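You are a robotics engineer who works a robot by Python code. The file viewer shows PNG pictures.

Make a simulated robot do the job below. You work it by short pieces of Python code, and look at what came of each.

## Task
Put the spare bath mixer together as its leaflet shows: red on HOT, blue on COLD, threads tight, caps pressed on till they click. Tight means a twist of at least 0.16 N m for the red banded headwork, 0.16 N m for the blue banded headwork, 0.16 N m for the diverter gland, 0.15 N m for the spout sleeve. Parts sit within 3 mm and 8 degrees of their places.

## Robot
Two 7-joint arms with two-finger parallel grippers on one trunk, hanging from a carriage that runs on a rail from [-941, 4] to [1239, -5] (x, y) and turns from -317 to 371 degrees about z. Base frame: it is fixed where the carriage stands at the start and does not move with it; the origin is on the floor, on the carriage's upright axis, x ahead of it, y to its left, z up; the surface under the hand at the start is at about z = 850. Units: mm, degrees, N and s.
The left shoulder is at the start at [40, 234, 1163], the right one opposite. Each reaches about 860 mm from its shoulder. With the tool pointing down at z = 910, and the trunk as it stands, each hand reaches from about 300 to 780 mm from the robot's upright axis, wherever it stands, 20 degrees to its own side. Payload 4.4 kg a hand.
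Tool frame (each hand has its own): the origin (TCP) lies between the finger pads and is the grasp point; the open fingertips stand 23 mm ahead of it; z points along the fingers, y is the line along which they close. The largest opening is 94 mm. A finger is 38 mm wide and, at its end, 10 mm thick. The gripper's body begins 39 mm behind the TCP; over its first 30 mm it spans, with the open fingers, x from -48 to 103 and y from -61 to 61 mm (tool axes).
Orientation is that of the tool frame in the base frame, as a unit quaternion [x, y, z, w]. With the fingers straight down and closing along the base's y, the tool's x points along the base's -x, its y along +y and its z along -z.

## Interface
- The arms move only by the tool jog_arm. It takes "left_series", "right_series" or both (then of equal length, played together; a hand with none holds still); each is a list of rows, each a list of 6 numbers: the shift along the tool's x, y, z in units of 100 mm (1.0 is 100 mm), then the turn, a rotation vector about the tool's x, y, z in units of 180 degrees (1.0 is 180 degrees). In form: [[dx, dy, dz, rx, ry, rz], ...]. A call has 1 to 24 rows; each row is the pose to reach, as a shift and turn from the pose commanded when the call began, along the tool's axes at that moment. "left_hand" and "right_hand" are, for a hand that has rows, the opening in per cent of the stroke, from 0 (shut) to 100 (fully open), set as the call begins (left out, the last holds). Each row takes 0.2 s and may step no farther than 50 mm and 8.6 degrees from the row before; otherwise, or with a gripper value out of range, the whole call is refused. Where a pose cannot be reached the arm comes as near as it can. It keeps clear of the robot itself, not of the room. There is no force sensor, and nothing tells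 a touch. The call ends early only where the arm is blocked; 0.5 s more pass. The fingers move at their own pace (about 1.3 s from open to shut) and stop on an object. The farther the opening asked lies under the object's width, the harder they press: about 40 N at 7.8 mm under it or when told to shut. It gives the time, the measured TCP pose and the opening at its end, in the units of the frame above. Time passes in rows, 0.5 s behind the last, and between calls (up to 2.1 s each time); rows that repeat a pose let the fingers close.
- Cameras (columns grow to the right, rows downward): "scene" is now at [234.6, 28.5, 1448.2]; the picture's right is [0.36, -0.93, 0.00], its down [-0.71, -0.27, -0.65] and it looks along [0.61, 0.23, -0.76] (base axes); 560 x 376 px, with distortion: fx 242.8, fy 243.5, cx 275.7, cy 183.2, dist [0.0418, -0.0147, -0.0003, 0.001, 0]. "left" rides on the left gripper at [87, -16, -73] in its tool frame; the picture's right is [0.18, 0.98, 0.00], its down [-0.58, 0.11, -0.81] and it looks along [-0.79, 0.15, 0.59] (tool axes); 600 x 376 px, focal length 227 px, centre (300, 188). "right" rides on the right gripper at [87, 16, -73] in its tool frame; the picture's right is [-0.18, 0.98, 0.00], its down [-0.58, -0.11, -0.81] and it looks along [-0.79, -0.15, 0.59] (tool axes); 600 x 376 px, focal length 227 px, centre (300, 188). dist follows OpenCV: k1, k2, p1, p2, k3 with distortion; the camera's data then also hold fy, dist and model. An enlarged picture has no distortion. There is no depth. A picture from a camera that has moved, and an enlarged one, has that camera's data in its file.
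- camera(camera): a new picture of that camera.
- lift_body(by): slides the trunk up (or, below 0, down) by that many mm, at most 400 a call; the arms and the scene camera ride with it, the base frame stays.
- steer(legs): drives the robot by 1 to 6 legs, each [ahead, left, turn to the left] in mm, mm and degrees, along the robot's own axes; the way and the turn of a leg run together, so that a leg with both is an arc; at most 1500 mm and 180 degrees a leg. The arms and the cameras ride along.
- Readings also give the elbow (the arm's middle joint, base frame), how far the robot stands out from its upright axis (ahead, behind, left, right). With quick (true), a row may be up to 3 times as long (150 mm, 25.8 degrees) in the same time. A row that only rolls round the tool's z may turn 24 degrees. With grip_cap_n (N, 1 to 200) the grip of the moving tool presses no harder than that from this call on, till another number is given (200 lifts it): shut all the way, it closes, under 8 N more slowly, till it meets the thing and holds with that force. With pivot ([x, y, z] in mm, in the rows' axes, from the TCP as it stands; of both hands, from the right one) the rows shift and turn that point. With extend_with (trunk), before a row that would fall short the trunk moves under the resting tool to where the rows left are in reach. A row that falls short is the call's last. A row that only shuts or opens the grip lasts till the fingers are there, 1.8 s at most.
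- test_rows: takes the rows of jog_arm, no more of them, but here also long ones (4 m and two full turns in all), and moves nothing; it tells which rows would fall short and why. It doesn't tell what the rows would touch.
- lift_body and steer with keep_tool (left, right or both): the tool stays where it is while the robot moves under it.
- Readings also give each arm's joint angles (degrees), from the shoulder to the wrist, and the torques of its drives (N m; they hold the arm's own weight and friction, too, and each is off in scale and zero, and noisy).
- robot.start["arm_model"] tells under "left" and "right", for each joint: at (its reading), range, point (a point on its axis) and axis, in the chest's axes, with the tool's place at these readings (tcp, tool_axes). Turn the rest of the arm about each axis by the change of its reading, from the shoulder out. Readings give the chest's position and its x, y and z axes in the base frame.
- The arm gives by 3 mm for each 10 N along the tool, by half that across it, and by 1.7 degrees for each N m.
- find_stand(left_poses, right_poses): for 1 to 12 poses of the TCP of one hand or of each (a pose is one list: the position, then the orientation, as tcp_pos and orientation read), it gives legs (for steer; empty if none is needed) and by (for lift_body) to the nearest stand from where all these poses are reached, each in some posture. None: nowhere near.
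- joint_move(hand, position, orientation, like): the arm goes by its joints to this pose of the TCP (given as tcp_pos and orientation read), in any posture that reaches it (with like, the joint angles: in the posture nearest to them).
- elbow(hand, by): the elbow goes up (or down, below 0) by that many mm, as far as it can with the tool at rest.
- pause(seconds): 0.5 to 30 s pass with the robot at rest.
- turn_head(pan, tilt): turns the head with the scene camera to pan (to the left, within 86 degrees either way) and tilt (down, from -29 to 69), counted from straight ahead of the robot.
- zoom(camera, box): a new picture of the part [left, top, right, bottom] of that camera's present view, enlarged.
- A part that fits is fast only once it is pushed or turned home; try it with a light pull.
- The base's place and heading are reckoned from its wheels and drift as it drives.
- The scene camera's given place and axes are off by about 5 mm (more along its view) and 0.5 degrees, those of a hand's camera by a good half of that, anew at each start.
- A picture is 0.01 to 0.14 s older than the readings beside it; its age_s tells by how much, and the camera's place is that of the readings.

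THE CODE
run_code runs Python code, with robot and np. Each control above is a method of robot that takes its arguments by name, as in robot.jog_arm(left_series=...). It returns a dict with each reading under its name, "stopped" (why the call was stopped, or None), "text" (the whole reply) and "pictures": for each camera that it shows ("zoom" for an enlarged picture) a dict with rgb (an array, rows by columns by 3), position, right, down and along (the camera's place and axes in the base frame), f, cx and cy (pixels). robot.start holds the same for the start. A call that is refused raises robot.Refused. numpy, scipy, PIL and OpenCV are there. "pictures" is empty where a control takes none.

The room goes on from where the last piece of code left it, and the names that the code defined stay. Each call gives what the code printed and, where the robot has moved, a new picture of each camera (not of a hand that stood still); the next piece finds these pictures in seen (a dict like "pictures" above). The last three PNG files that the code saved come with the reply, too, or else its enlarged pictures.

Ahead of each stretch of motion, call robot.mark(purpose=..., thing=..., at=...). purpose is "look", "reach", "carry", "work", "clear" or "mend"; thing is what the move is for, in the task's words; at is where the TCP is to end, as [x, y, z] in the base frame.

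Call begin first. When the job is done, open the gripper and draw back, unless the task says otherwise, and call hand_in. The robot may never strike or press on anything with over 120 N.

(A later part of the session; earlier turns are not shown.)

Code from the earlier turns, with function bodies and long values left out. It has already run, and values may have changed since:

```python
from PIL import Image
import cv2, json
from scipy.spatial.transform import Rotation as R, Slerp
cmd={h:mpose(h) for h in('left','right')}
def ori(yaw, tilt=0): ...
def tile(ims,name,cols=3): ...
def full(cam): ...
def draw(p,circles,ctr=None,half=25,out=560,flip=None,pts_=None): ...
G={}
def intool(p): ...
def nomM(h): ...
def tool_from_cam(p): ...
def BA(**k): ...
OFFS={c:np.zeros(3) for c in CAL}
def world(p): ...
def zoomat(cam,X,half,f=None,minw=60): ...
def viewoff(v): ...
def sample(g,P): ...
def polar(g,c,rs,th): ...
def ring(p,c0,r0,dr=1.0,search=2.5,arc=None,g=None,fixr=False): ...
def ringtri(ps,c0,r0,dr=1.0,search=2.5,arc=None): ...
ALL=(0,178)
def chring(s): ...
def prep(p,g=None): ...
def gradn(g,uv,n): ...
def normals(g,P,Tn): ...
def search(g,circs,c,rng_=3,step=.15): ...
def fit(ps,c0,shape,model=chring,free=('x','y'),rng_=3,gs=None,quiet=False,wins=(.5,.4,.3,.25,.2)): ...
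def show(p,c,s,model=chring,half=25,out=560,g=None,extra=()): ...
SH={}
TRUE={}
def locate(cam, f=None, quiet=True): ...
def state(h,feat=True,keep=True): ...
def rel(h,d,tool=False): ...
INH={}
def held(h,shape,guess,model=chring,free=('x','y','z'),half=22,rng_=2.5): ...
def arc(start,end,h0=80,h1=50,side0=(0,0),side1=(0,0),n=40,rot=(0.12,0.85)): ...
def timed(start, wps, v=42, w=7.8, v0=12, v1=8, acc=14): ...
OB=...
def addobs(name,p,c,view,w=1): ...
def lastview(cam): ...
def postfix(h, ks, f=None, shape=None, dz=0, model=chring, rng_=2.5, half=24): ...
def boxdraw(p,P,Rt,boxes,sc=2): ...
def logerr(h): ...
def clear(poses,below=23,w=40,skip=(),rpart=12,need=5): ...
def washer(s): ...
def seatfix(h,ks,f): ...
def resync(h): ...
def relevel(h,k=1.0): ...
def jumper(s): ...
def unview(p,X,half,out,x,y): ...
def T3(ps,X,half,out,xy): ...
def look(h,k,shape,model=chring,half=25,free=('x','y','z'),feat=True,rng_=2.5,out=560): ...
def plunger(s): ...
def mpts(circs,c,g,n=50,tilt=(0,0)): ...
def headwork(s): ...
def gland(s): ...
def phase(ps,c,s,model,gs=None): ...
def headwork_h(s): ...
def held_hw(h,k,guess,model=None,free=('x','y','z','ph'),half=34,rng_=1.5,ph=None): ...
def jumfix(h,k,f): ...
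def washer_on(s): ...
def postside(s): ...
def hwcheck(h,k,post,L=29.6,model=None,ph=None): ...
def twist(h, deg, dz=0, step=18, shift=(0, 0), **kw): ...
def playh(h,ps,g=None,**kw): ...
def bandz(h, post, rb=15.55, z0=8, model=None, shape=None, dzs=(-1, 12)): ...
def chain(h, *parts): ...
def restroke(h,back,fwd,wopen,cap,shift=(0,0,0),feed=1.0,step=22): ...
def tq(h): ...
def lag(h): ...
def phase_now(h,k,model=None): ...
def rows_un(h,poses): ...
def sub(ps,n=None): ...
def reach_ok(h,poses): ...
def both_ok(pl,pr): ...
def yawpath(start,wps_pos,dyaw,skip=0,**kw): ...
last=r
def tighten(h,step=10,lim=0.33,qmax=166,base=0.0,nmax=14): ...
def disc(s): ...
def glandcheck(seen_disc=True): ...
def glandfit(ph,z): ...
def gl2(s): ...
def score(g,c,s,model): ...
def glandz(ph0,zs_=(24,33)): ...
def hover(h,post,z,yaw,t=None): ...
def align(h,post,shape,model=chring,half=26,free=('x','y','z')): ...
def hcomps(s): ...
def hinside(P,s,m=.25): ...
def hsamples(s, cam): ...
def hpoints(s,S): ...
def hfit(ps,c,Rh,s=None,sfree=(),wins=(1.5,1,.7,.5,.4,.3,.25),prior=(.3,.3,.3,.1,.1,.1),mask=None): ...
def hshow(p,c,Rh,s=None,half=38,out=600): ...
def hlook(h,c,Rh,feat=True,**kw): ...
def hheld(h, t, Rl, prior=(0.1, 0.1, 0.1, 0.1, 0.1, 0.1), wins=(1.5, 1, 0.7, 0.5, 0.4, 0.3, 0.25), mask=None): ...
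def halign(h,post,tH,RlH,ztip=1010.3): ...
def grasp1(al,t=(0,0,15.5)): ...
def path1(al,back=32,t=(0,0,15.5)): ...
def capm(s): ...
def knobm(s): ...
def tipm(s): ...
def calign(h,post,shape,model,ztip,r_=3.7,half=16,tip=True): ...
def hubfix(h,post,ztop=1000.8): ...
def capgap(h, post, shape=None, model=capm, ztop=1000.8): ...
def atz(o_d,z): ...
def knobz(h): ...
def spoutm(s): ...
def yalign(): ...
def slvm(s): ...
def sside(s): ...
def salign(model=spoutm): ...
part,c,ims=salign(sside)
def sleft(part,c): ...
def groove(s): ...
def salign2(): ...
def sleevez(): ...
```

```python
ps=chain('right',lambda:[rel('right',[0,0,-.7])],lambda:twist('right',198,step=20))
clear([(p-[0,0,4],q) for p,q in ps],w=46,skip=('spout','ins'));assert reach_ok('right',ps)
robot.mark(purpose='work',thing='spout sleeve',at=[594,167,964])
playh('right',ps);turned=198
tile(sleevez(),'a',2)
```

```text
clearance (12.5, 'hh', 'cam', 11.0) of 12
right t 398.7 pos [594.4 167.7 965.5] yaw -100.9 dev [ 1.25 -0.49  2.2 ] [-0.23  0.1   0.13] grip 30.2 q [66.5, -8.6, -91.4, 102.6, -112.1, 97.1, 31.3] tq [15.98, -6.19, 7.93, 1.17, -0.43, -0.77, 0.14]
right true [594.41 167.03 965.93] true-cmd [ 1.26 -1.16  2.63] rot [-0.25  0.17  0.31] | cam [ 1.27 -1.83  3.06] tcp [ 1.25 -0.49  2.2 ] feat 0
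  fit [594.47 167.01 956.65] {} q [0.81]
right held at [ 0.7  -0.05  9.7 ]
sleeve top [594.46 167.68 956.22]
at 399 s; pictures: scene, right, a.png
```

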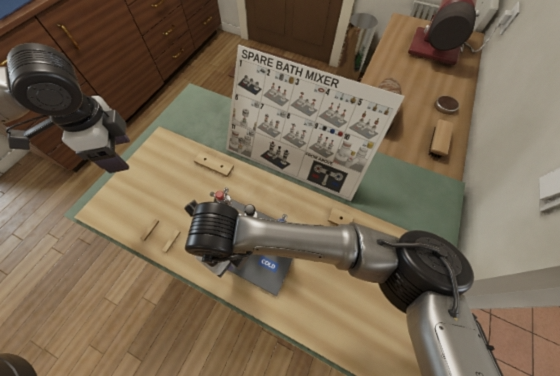

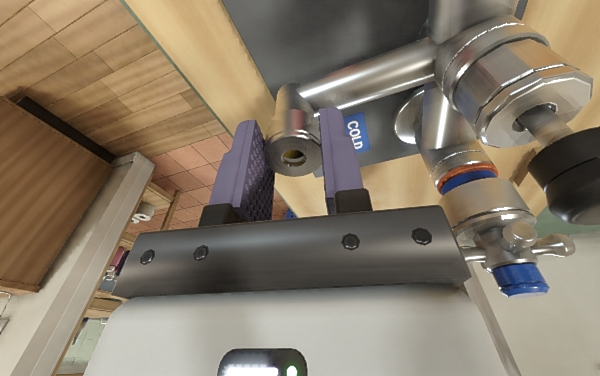

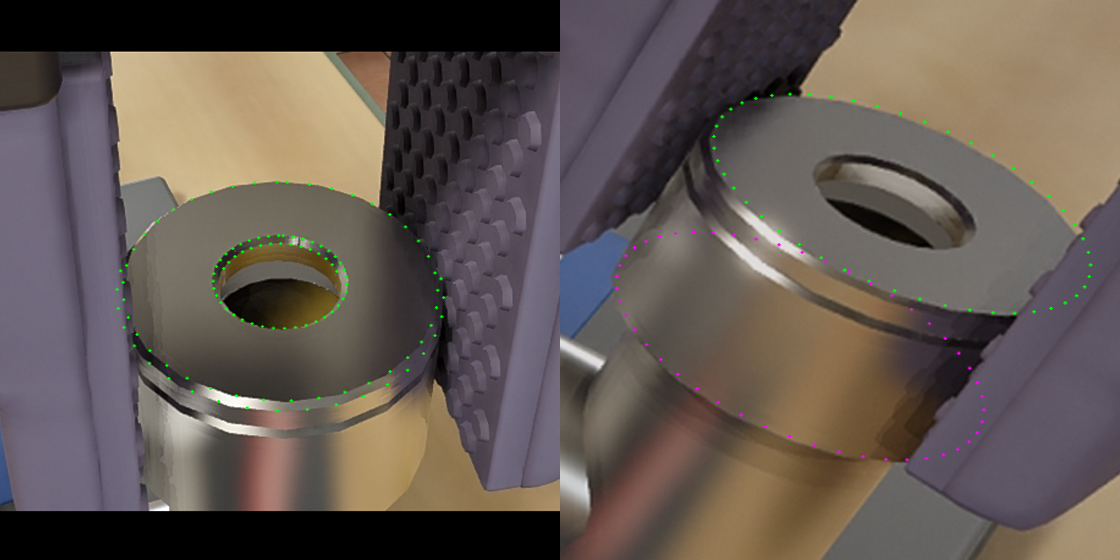

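```python
def sz():
    fl=state_q('left');q=zoomat('left',G['spout']+[0,0,8],28,fl)
    m=lambda s:[(s['ro']-s['co'],0,(0,40)),(s['ro']-s['co'],0,(180,40)),(s['ri']+s['ci'],0,ALL)]
    g=prep(q);z=max((score(g,np.r_[594.3,167.2,z],SH['sleeve'],m),z) for z in np.arange(949,958,.1))[1]
    c,s=fit(None,np.r_[594.3,167.2,z],SH['sleeve'],m,free=('x','z'),rng_=0,gs=[g],quiet=True);print('turned',turned,'sleeve top (left view) %.2f x %.2f'%(c[2],c[0]));return show(q,c,s,m,half=28)
def state_q(h):
    import io,contextlib
    with contextlib.redirect_stdout(io.StringIO()): return state(h)
ims=[sz()]
robot.mark(purpose='work',thing='spout sleeve',at=[594,167,964])
for i in range(2):
    restroke('right',198,198,42,22,shift=(0,0,1.0),feed=1.2);turned+=198
    print('torque',tq('right'),'lag %.2f'%lag('right'));ims.append(sz())
    if tq('right')>.27: break
tile(ims,'a',3)
```

```text
turned 198 sleeve top (left view) 955.88 x 594.22
regrip 31.1 q7 -161.1 [595.9, 168.9, 964.3]
right t 405.6 pos [594.4 166.6 964.8] yaw -101.0 dev [ 1.25 -1.59  1.7 ] [-0.32  0.03 -0.03] grip 31.1 q [67.1, -8.6, -91.7, 102.7, -111.6, 96.8, 31.9] tq [15.97, -6.1, 8.13, 0.71, -0.48, -0.88, 0.12]
torque 0.12 lag 0.03
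turned 396 sleeve top (left view) 955.38 x 594.19
regrip 30.9 q7 -161.2 [595.1, 167.1, 964.5]
right t 413.0 pos [595.5 167.3 965.1] yaw -101.1 dev [ 2.35 -0.89  2.2 ] [ 0.15 -0.18 -0.12] grip 30.2 q [67.2, -8.6, -92.1, 102.8, -111.9, 96.1, 32.0] tq [15.95, -4.39, 7.24, 1.81, -0.09, -0.09, 0.13]
torque 0.13 lag 0.12
turned 594 sleeve top (left view) 954.90 x 594.20
at 413 s; pictures: scene, a.png
```

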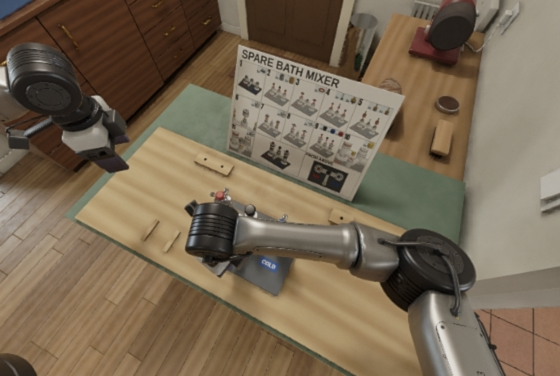

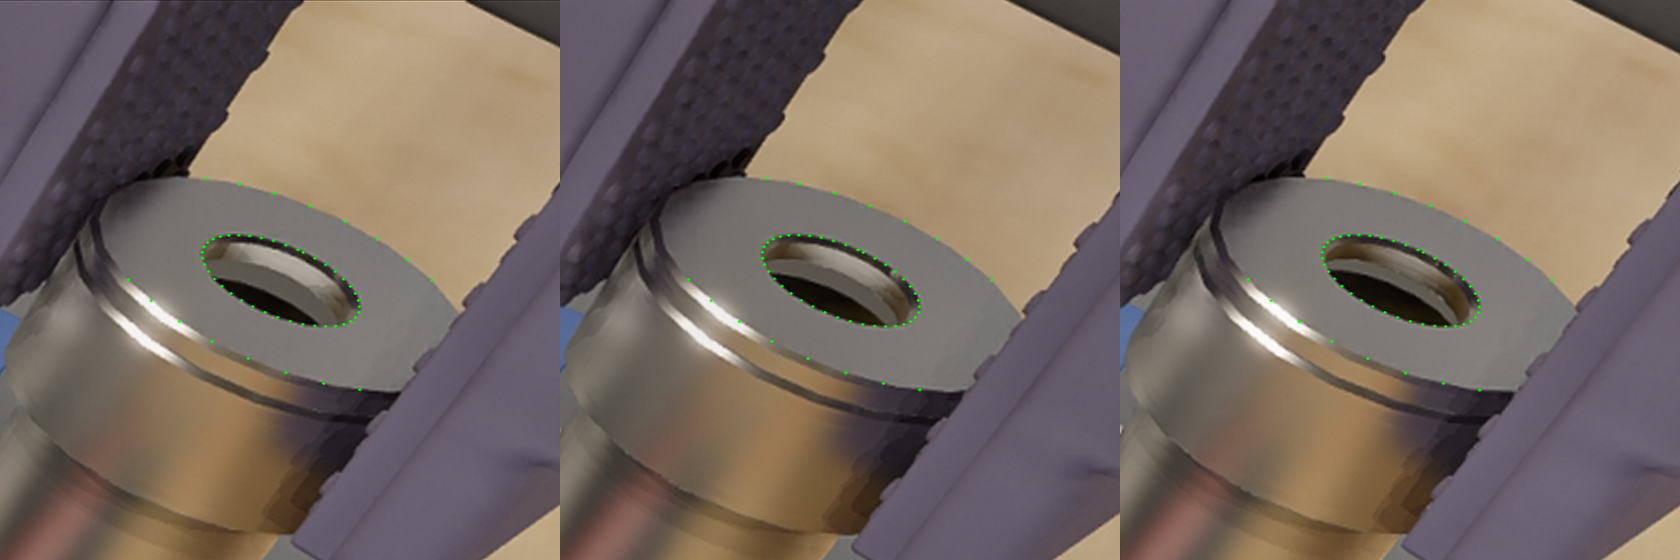

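```python
ims=[]
robot.mark(purpose='work',thing='spout sleeve',at=[594,167,963])
for i in range(2):
    restroke('right',198,198,42,26,shift=(0,0,.6),feed=1.0);turned+=198
    print('torque',tq('right'),'lag %.2f'%lag('right'));ims.append(sz())
    if tq('right')>.25: break
f=full('right');p=zoomat('right',np.r_[G['spout'][:2],950],18,f);ims.append(draw(p,[(np.r_[G['spout'][:2],954],.1)],half=16))
tile(ims,'a',3)
```

```text
regrip 30.9 q7 -161.4 [595.3, 167.5, 964.8]
right t 420.3 pos [595.3 166.4 963.8] yaw -101.0 dev [ 2.15 -1.79  1.3 ] [-0.32  0.03 -0.03] grip 30.9 q [67.0, -8.6, -92.1, 102.6, -111.8, 96.4, 31.9] tq [16.78, -6.61, 8.48, 2.36, -0.21, -0.58, 0.18]
torque 0.18 lag 0.03
turned 792 sleeve top (left view) 954.35 x 594.17
regrip 30.7 q7 -161.3 [594.9, 169.5, 962.8]
right t 427.6 pos [594.7 166.9 963.1] yaw -100.9 dev [ 1.55 -1.29  1.  ] [-0.18 -0.15  0.13] grip 30.8 q [67.7, -8.7, -92.4, 102.7, -111.4, 95.9, 32.1] tq [15.89, -5.71, 7.71, 1.29, -0.36, -0.65, 0.08]
torque 0.08 lag -0.13
turned 990 sleeve top (left view) 953.34 x 594.24
at 428 s; pictures: scene, a.png
```

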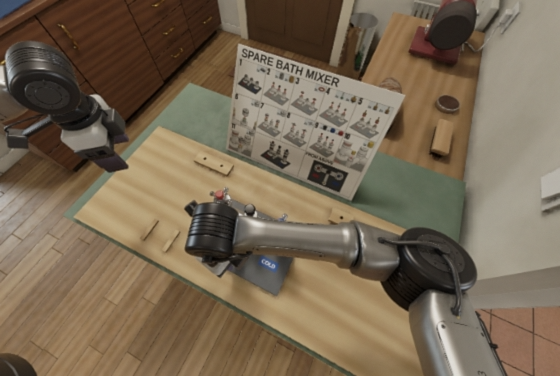

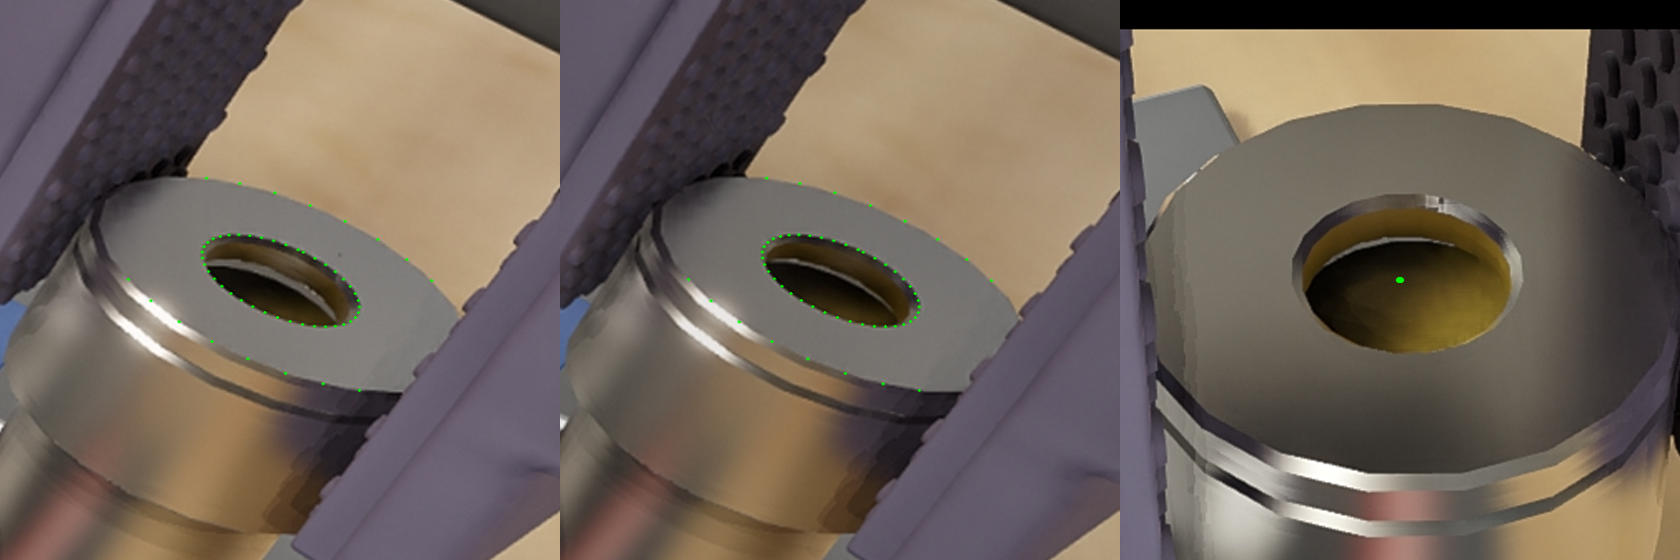

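```python
robot.mark(purpose='work',thing='spout sleeve',at=[594,167,962])
restroke('right',198,80,42,36,shift=(0,0,.4),feed=.8);turned+=80
def rd(): print('turned',turned,'q7',last['right_joint angles'][6],'torque',tq('right'),'lag %.2f'%lag('right'),'grip',last['right_grip_width'])
rd()
if tq('right')<.3:
    playh('right',twist('right',18,step=18),quiet=True);turned+=18;rd()
tile([sz()],'a',1)
```

```text
regrip 30.5 q7 -161.5 [595.1, 168.4, 962.8]
right t 433.8 pos [597.3 168.9 963.2] yaw 17.1 dev [4.15 0.71 1.5 ] [ 0.13 -0.1   0.14] grip 30.5 q [78.7, -9.9, -100.9, 102.7, -103.1, 83.9, -82.4] tq [16.17, -3.88, 7.65, 1.34, 0.1, -0.51, 0.17]
turned 1070 q7 -82.4 torque 0.17 lag -0.14 grip 30.5
turned 1088 q7 -64.6 torque 0.23 lag -0.20 grip 30.2
turned 1088 sleeve top (left view) 952.28 x 593.90
at 434 s; pictures: scene, right, a.png
```

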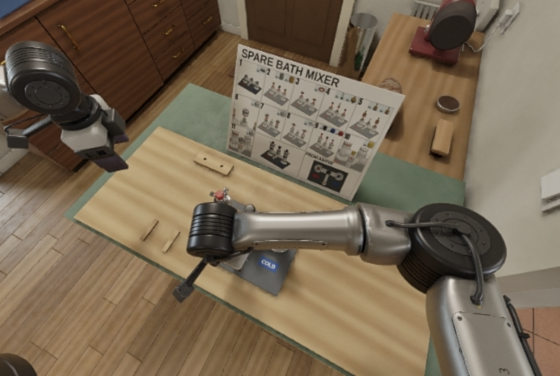

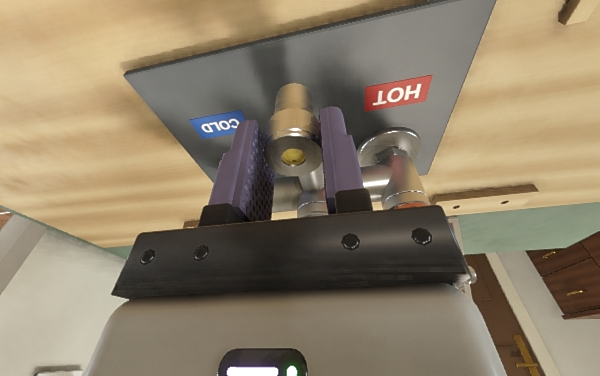

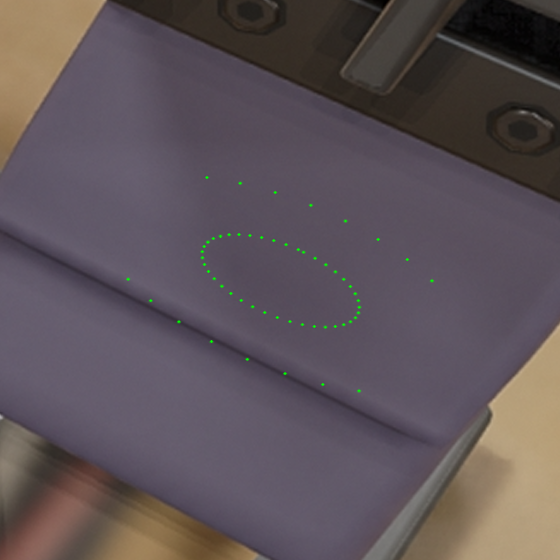

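```python
def inhand():
    f=full('right');P,Rt=tool_from_cam(f);o=OFFS['right'];OFFS['right']=np.zeros(3);X=P+Rt.apply([0,0,11]);p=zoomat('right',X,20,f);OFFS['right']=o
    return draw(p,[(X,.05)],half=20,out=560)
ims=[inhand()]
robot.mark(purpose='work',thing='spout sleeve',at=[594,167,962])
for i in range(2):
    playh('right',twist('right',11,step=11),quiet=True);turned+=11;rd();ims.append(inhand())
    if tq('right')>.38: break
tile(ims,'a',3)
```

```text
turned 1099 q7 -53.8 torque 0.23 lag 0.06 grip 30.6
turned 1110 q7 -43.3 torque 0.38 lag -0.40 grip 30.6
at 435 s; pictures: scene, right, a.png
```

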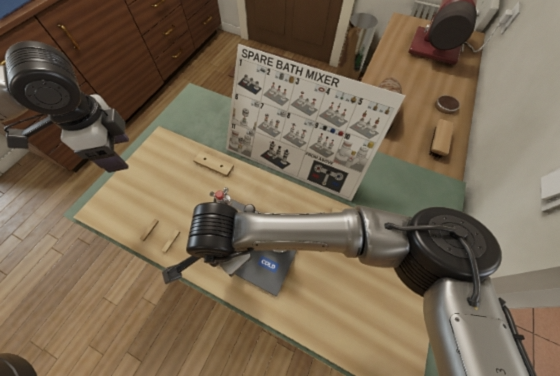

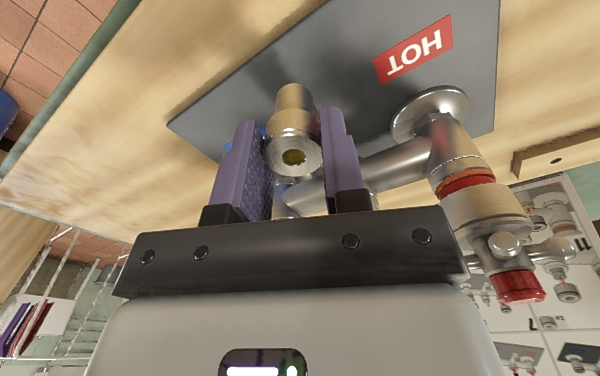

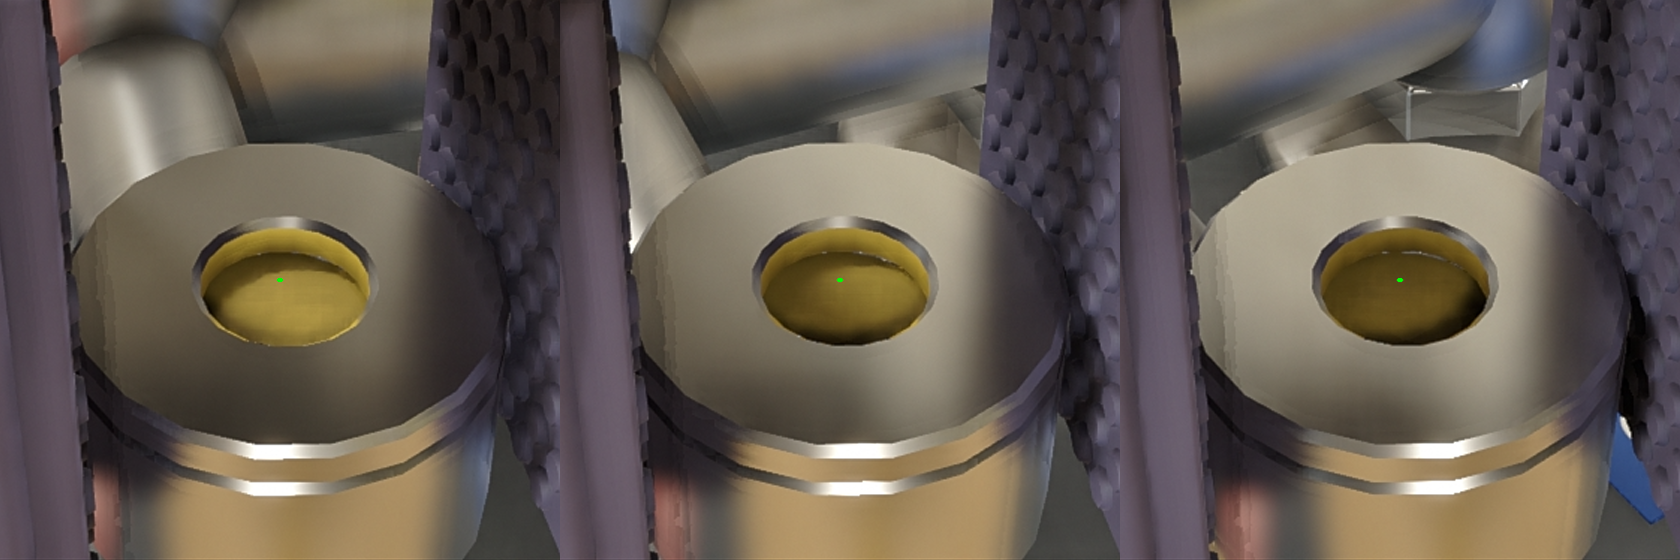

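```python
robot.mark(purpose='work',thing='spout sleeve',at=[594,167,962])
playh('right',twist('right',6,step=6),quiet=True);turned+=6;rd();tile([inhand()],'a',1)
```

```text
turned 1116 q7 -37.5 torque 0.49 lag -0.40 grip 30.7
at 436 s; pictures: scene, right, a.png
```

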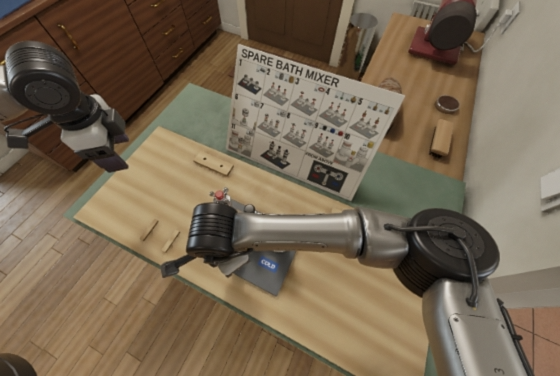

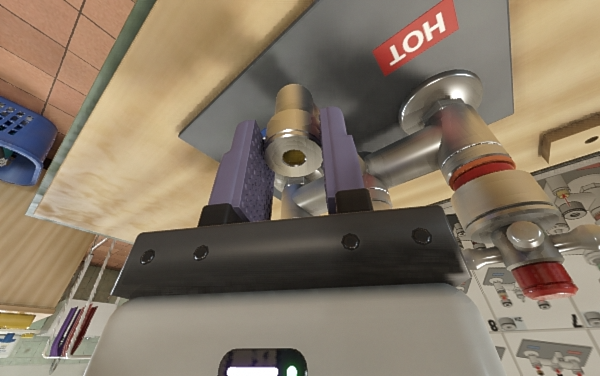

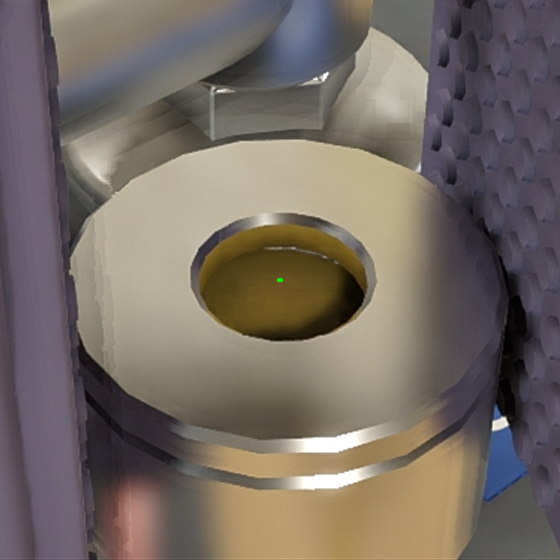

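```python
OB['ins']=[*G['spout'][:2],16,954]
r0=cmd['right'];endR=(np.array([630,-130,1095.]),ori(30))
wp=[(r0[0]+[0,0,z],r0[1]) for z in (4,12,22,34)]+arc((r0[0]+[0,0,34],r0[1]),endR,h0=80,h1=0,side0=(-6,-20),side1=(-20,100),rot=(.2,.95))
pr=[r0]*2+timed(r0,wp,v=40,v0=8,v1=8,acc=10)
clear(pr[5:],w=60);assert reach_ok('right',pr)
robot.mark(purpose='clear',thing='spout sleeve',at=[630,-130,1095])
playh('right',pr,g=60)
fs=full('scene');fr=state('right');fl=state('left')
X=np.array([660,167,960.]);pa=zoomat('scene',X,125,fs);Image.fromarray(draw(pa,[(X,.01)],half=125,out=1100)).save('b.png')
ims=[]
for k in('hot','cold'):
    c0=np.r_[G[k][:2],1001.];p=zoomat('scene',c0-[0,0,8],42,fs)
    c,Rh,_=hfit([p],c0,R.identity(),prior=(.1,.1,3,3,3,.02),wins=(2,1.5,1,.7,.5,.4,.3),mask=lambda S,P:S[:,0]>0);ims.append(hshow(p,c,Rh))
    a=Rh.apply([1,0,0]);print(k,'arm yaw %.1f'%np.degrees(np.arctan2(a[1],a[0])))
tile(ims,'a',2)
```

```text
clearance (38.0, 'hc', 'fing', 1.5) of 12
right t 440.5 pos [ 631.2 -129.3 1095.6] yaw 30.0 dev [1.2 0.7 0.6] [ 0.39 -0.13  0.02] grip 59.6 q [84.9, 40.8, -81.5, 139.9, -88.7, 96.1, -110.7] tq [16.34, 0.53, 6.31, -0.9, 0.03, 0.07, 0.11]
right true [ 630.   -129.8  1096.24] true-cmd [0.   0.2  1.24] rot [ 0.17 -0.12  0.1 ] | cam [-1.16 -1.4   1.16] tcp [1.2 0.7 0.6] feat 6
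left true [ 659.8   451.02 1094.19] true-cmd [-0.2   1.02 -0.81] rot [-0.03 -0.08  0.22] | cam [-0.9   0.77 -1.78] tcp [-0.2  1.9 -1.2] feat 6
top [ 690.    242.49 1001.12] axis [ 0.   -0.01  1.  ] tilt 0.4 arm x [ 1.  0. -0.] arm y [-0.    1.    0.01] {}
hot arm yaw 0.0
top [ 689.41   92.25 1001.23] axis [-0. -0.  1.] tilt 0.2 arm x [ 1. -0.  0.] arm y [0. 1. 0.] {}
cold arm yaw -0.1
at 440 s; pictures: scene, right, b.png, a.png
```

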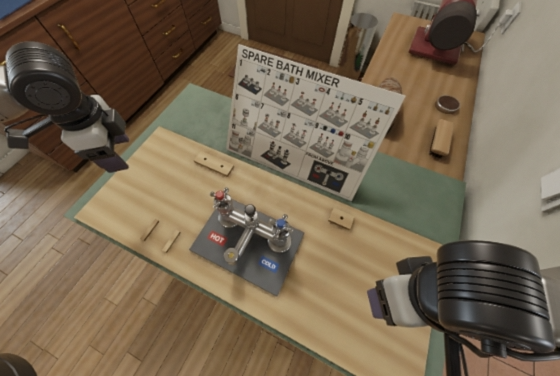

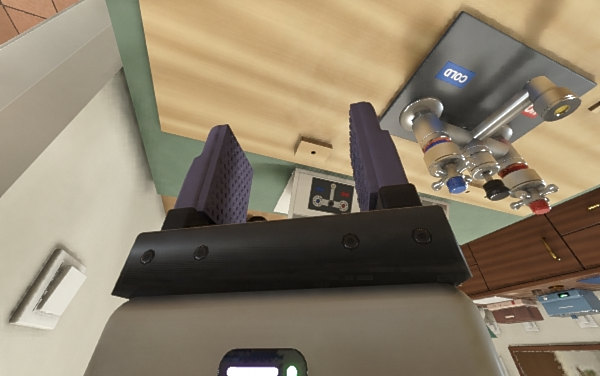

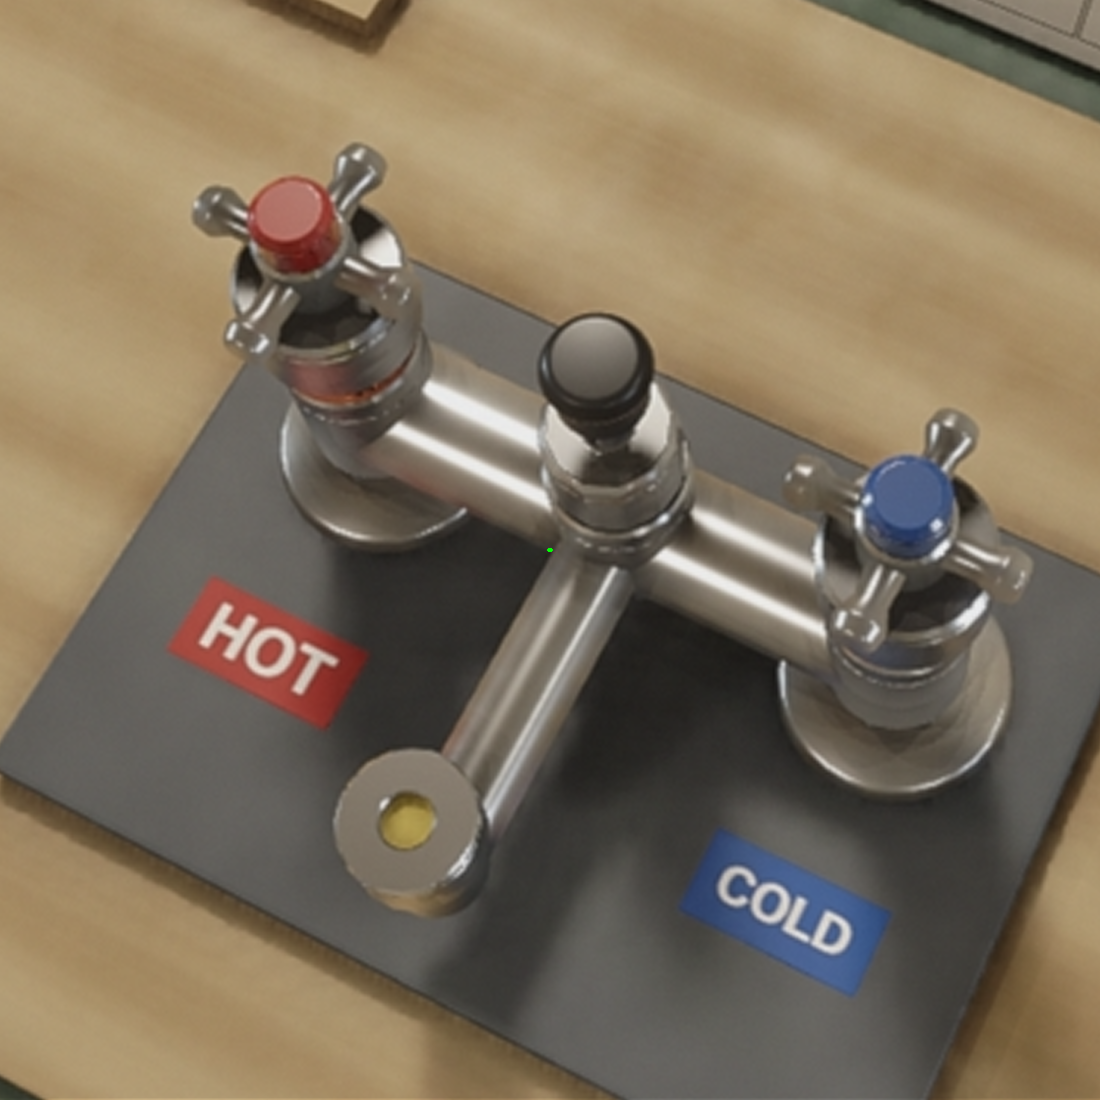

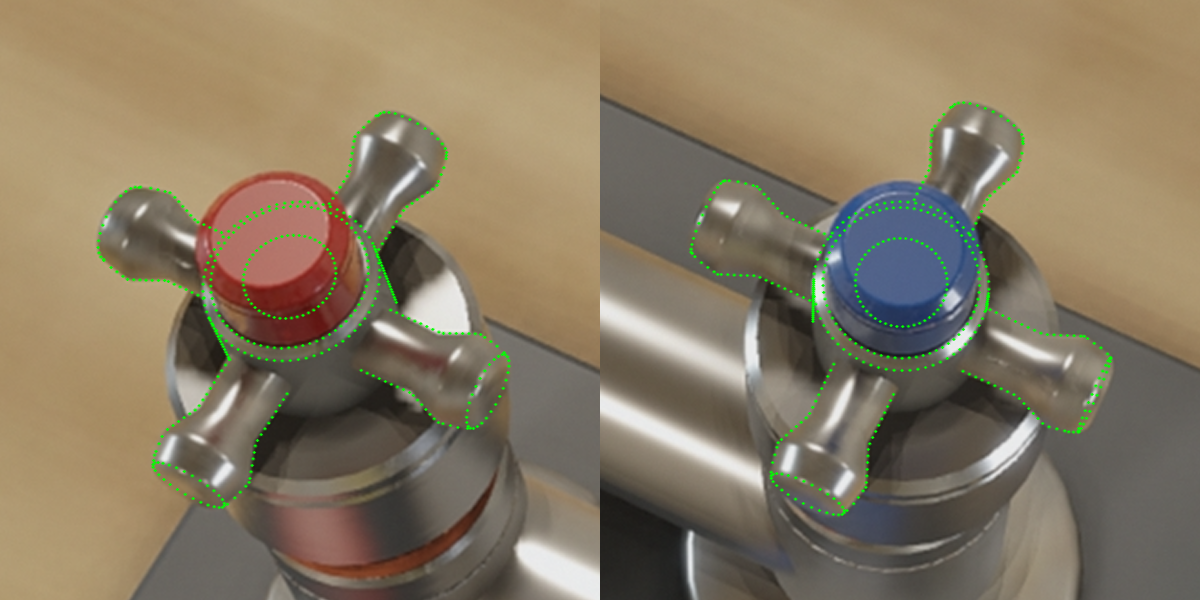

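```python
X=np.array([670,160,965.]);p=zoomat('right',X,120,fr);a=draw(p,[(X,.01)],half=130,out=850)
b=robot.zoom(camera='scene',box=[250,140,305,180])['pictures']['zoom']['rgb'];b=cv2.resize(b,None,fx=1.5,fy=1.5,interpolation=cv2.INTER_CUBIC)
tile([a,b],'a',2);print(last['left_grip_width'],last['right_grip_width'],last['left_tcp_pos'],last['right_tcp_pos'])
```

```text
60.3 59.6 [659.8, 451.9, 1093.8] [631.2, -129.3, 1095.6]
at 440 s; pictures: a.png
```

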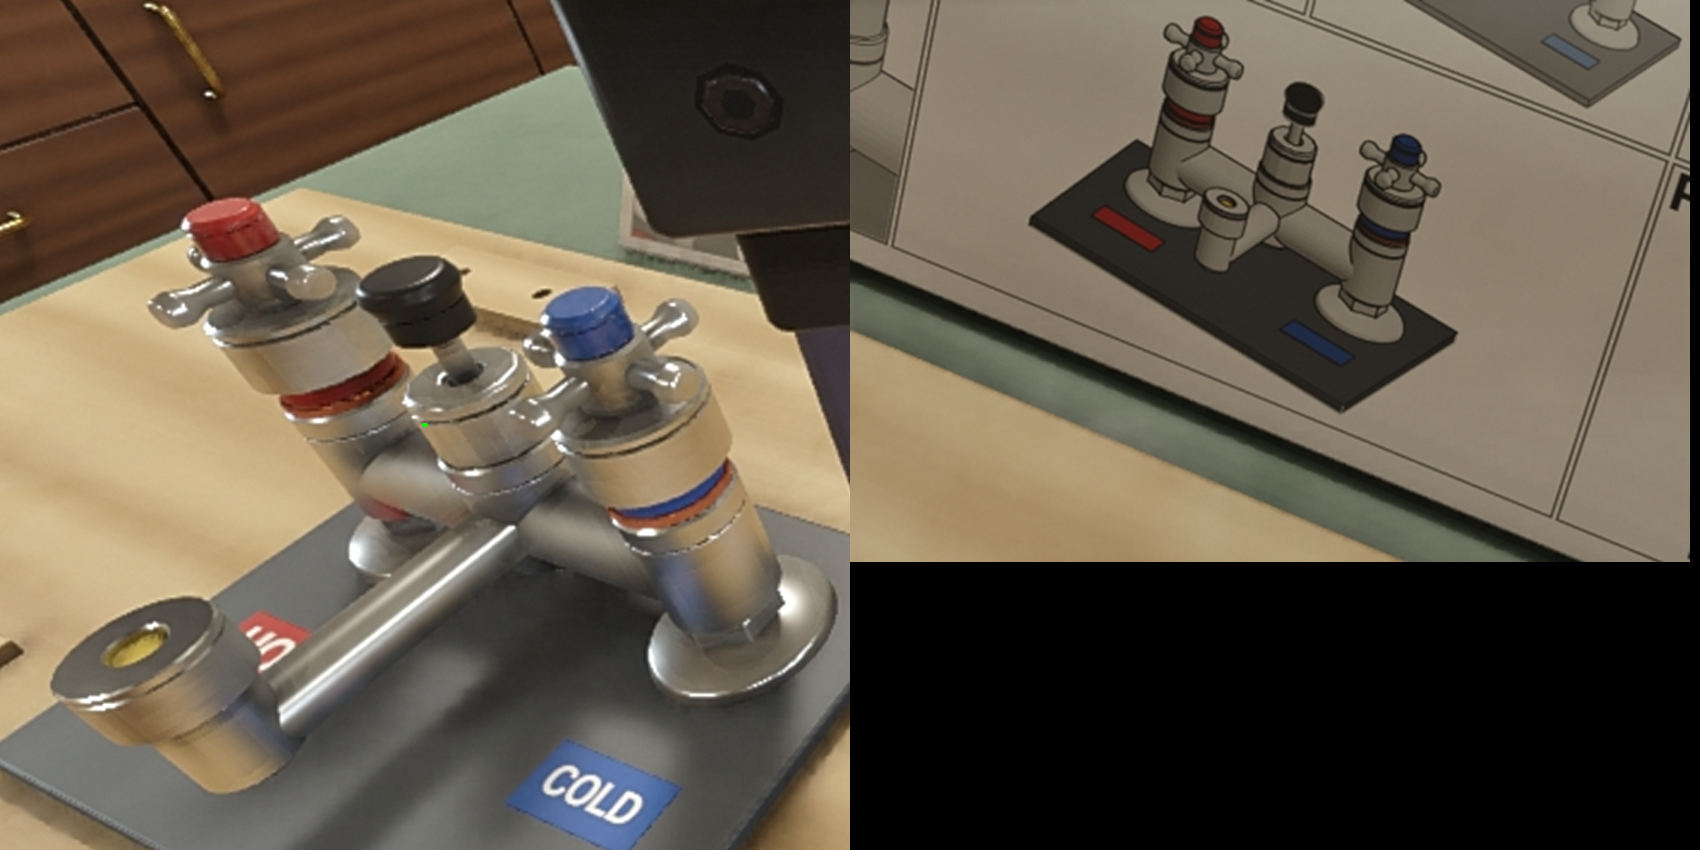

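Request:
hand_in()

```text
Handed in.
```

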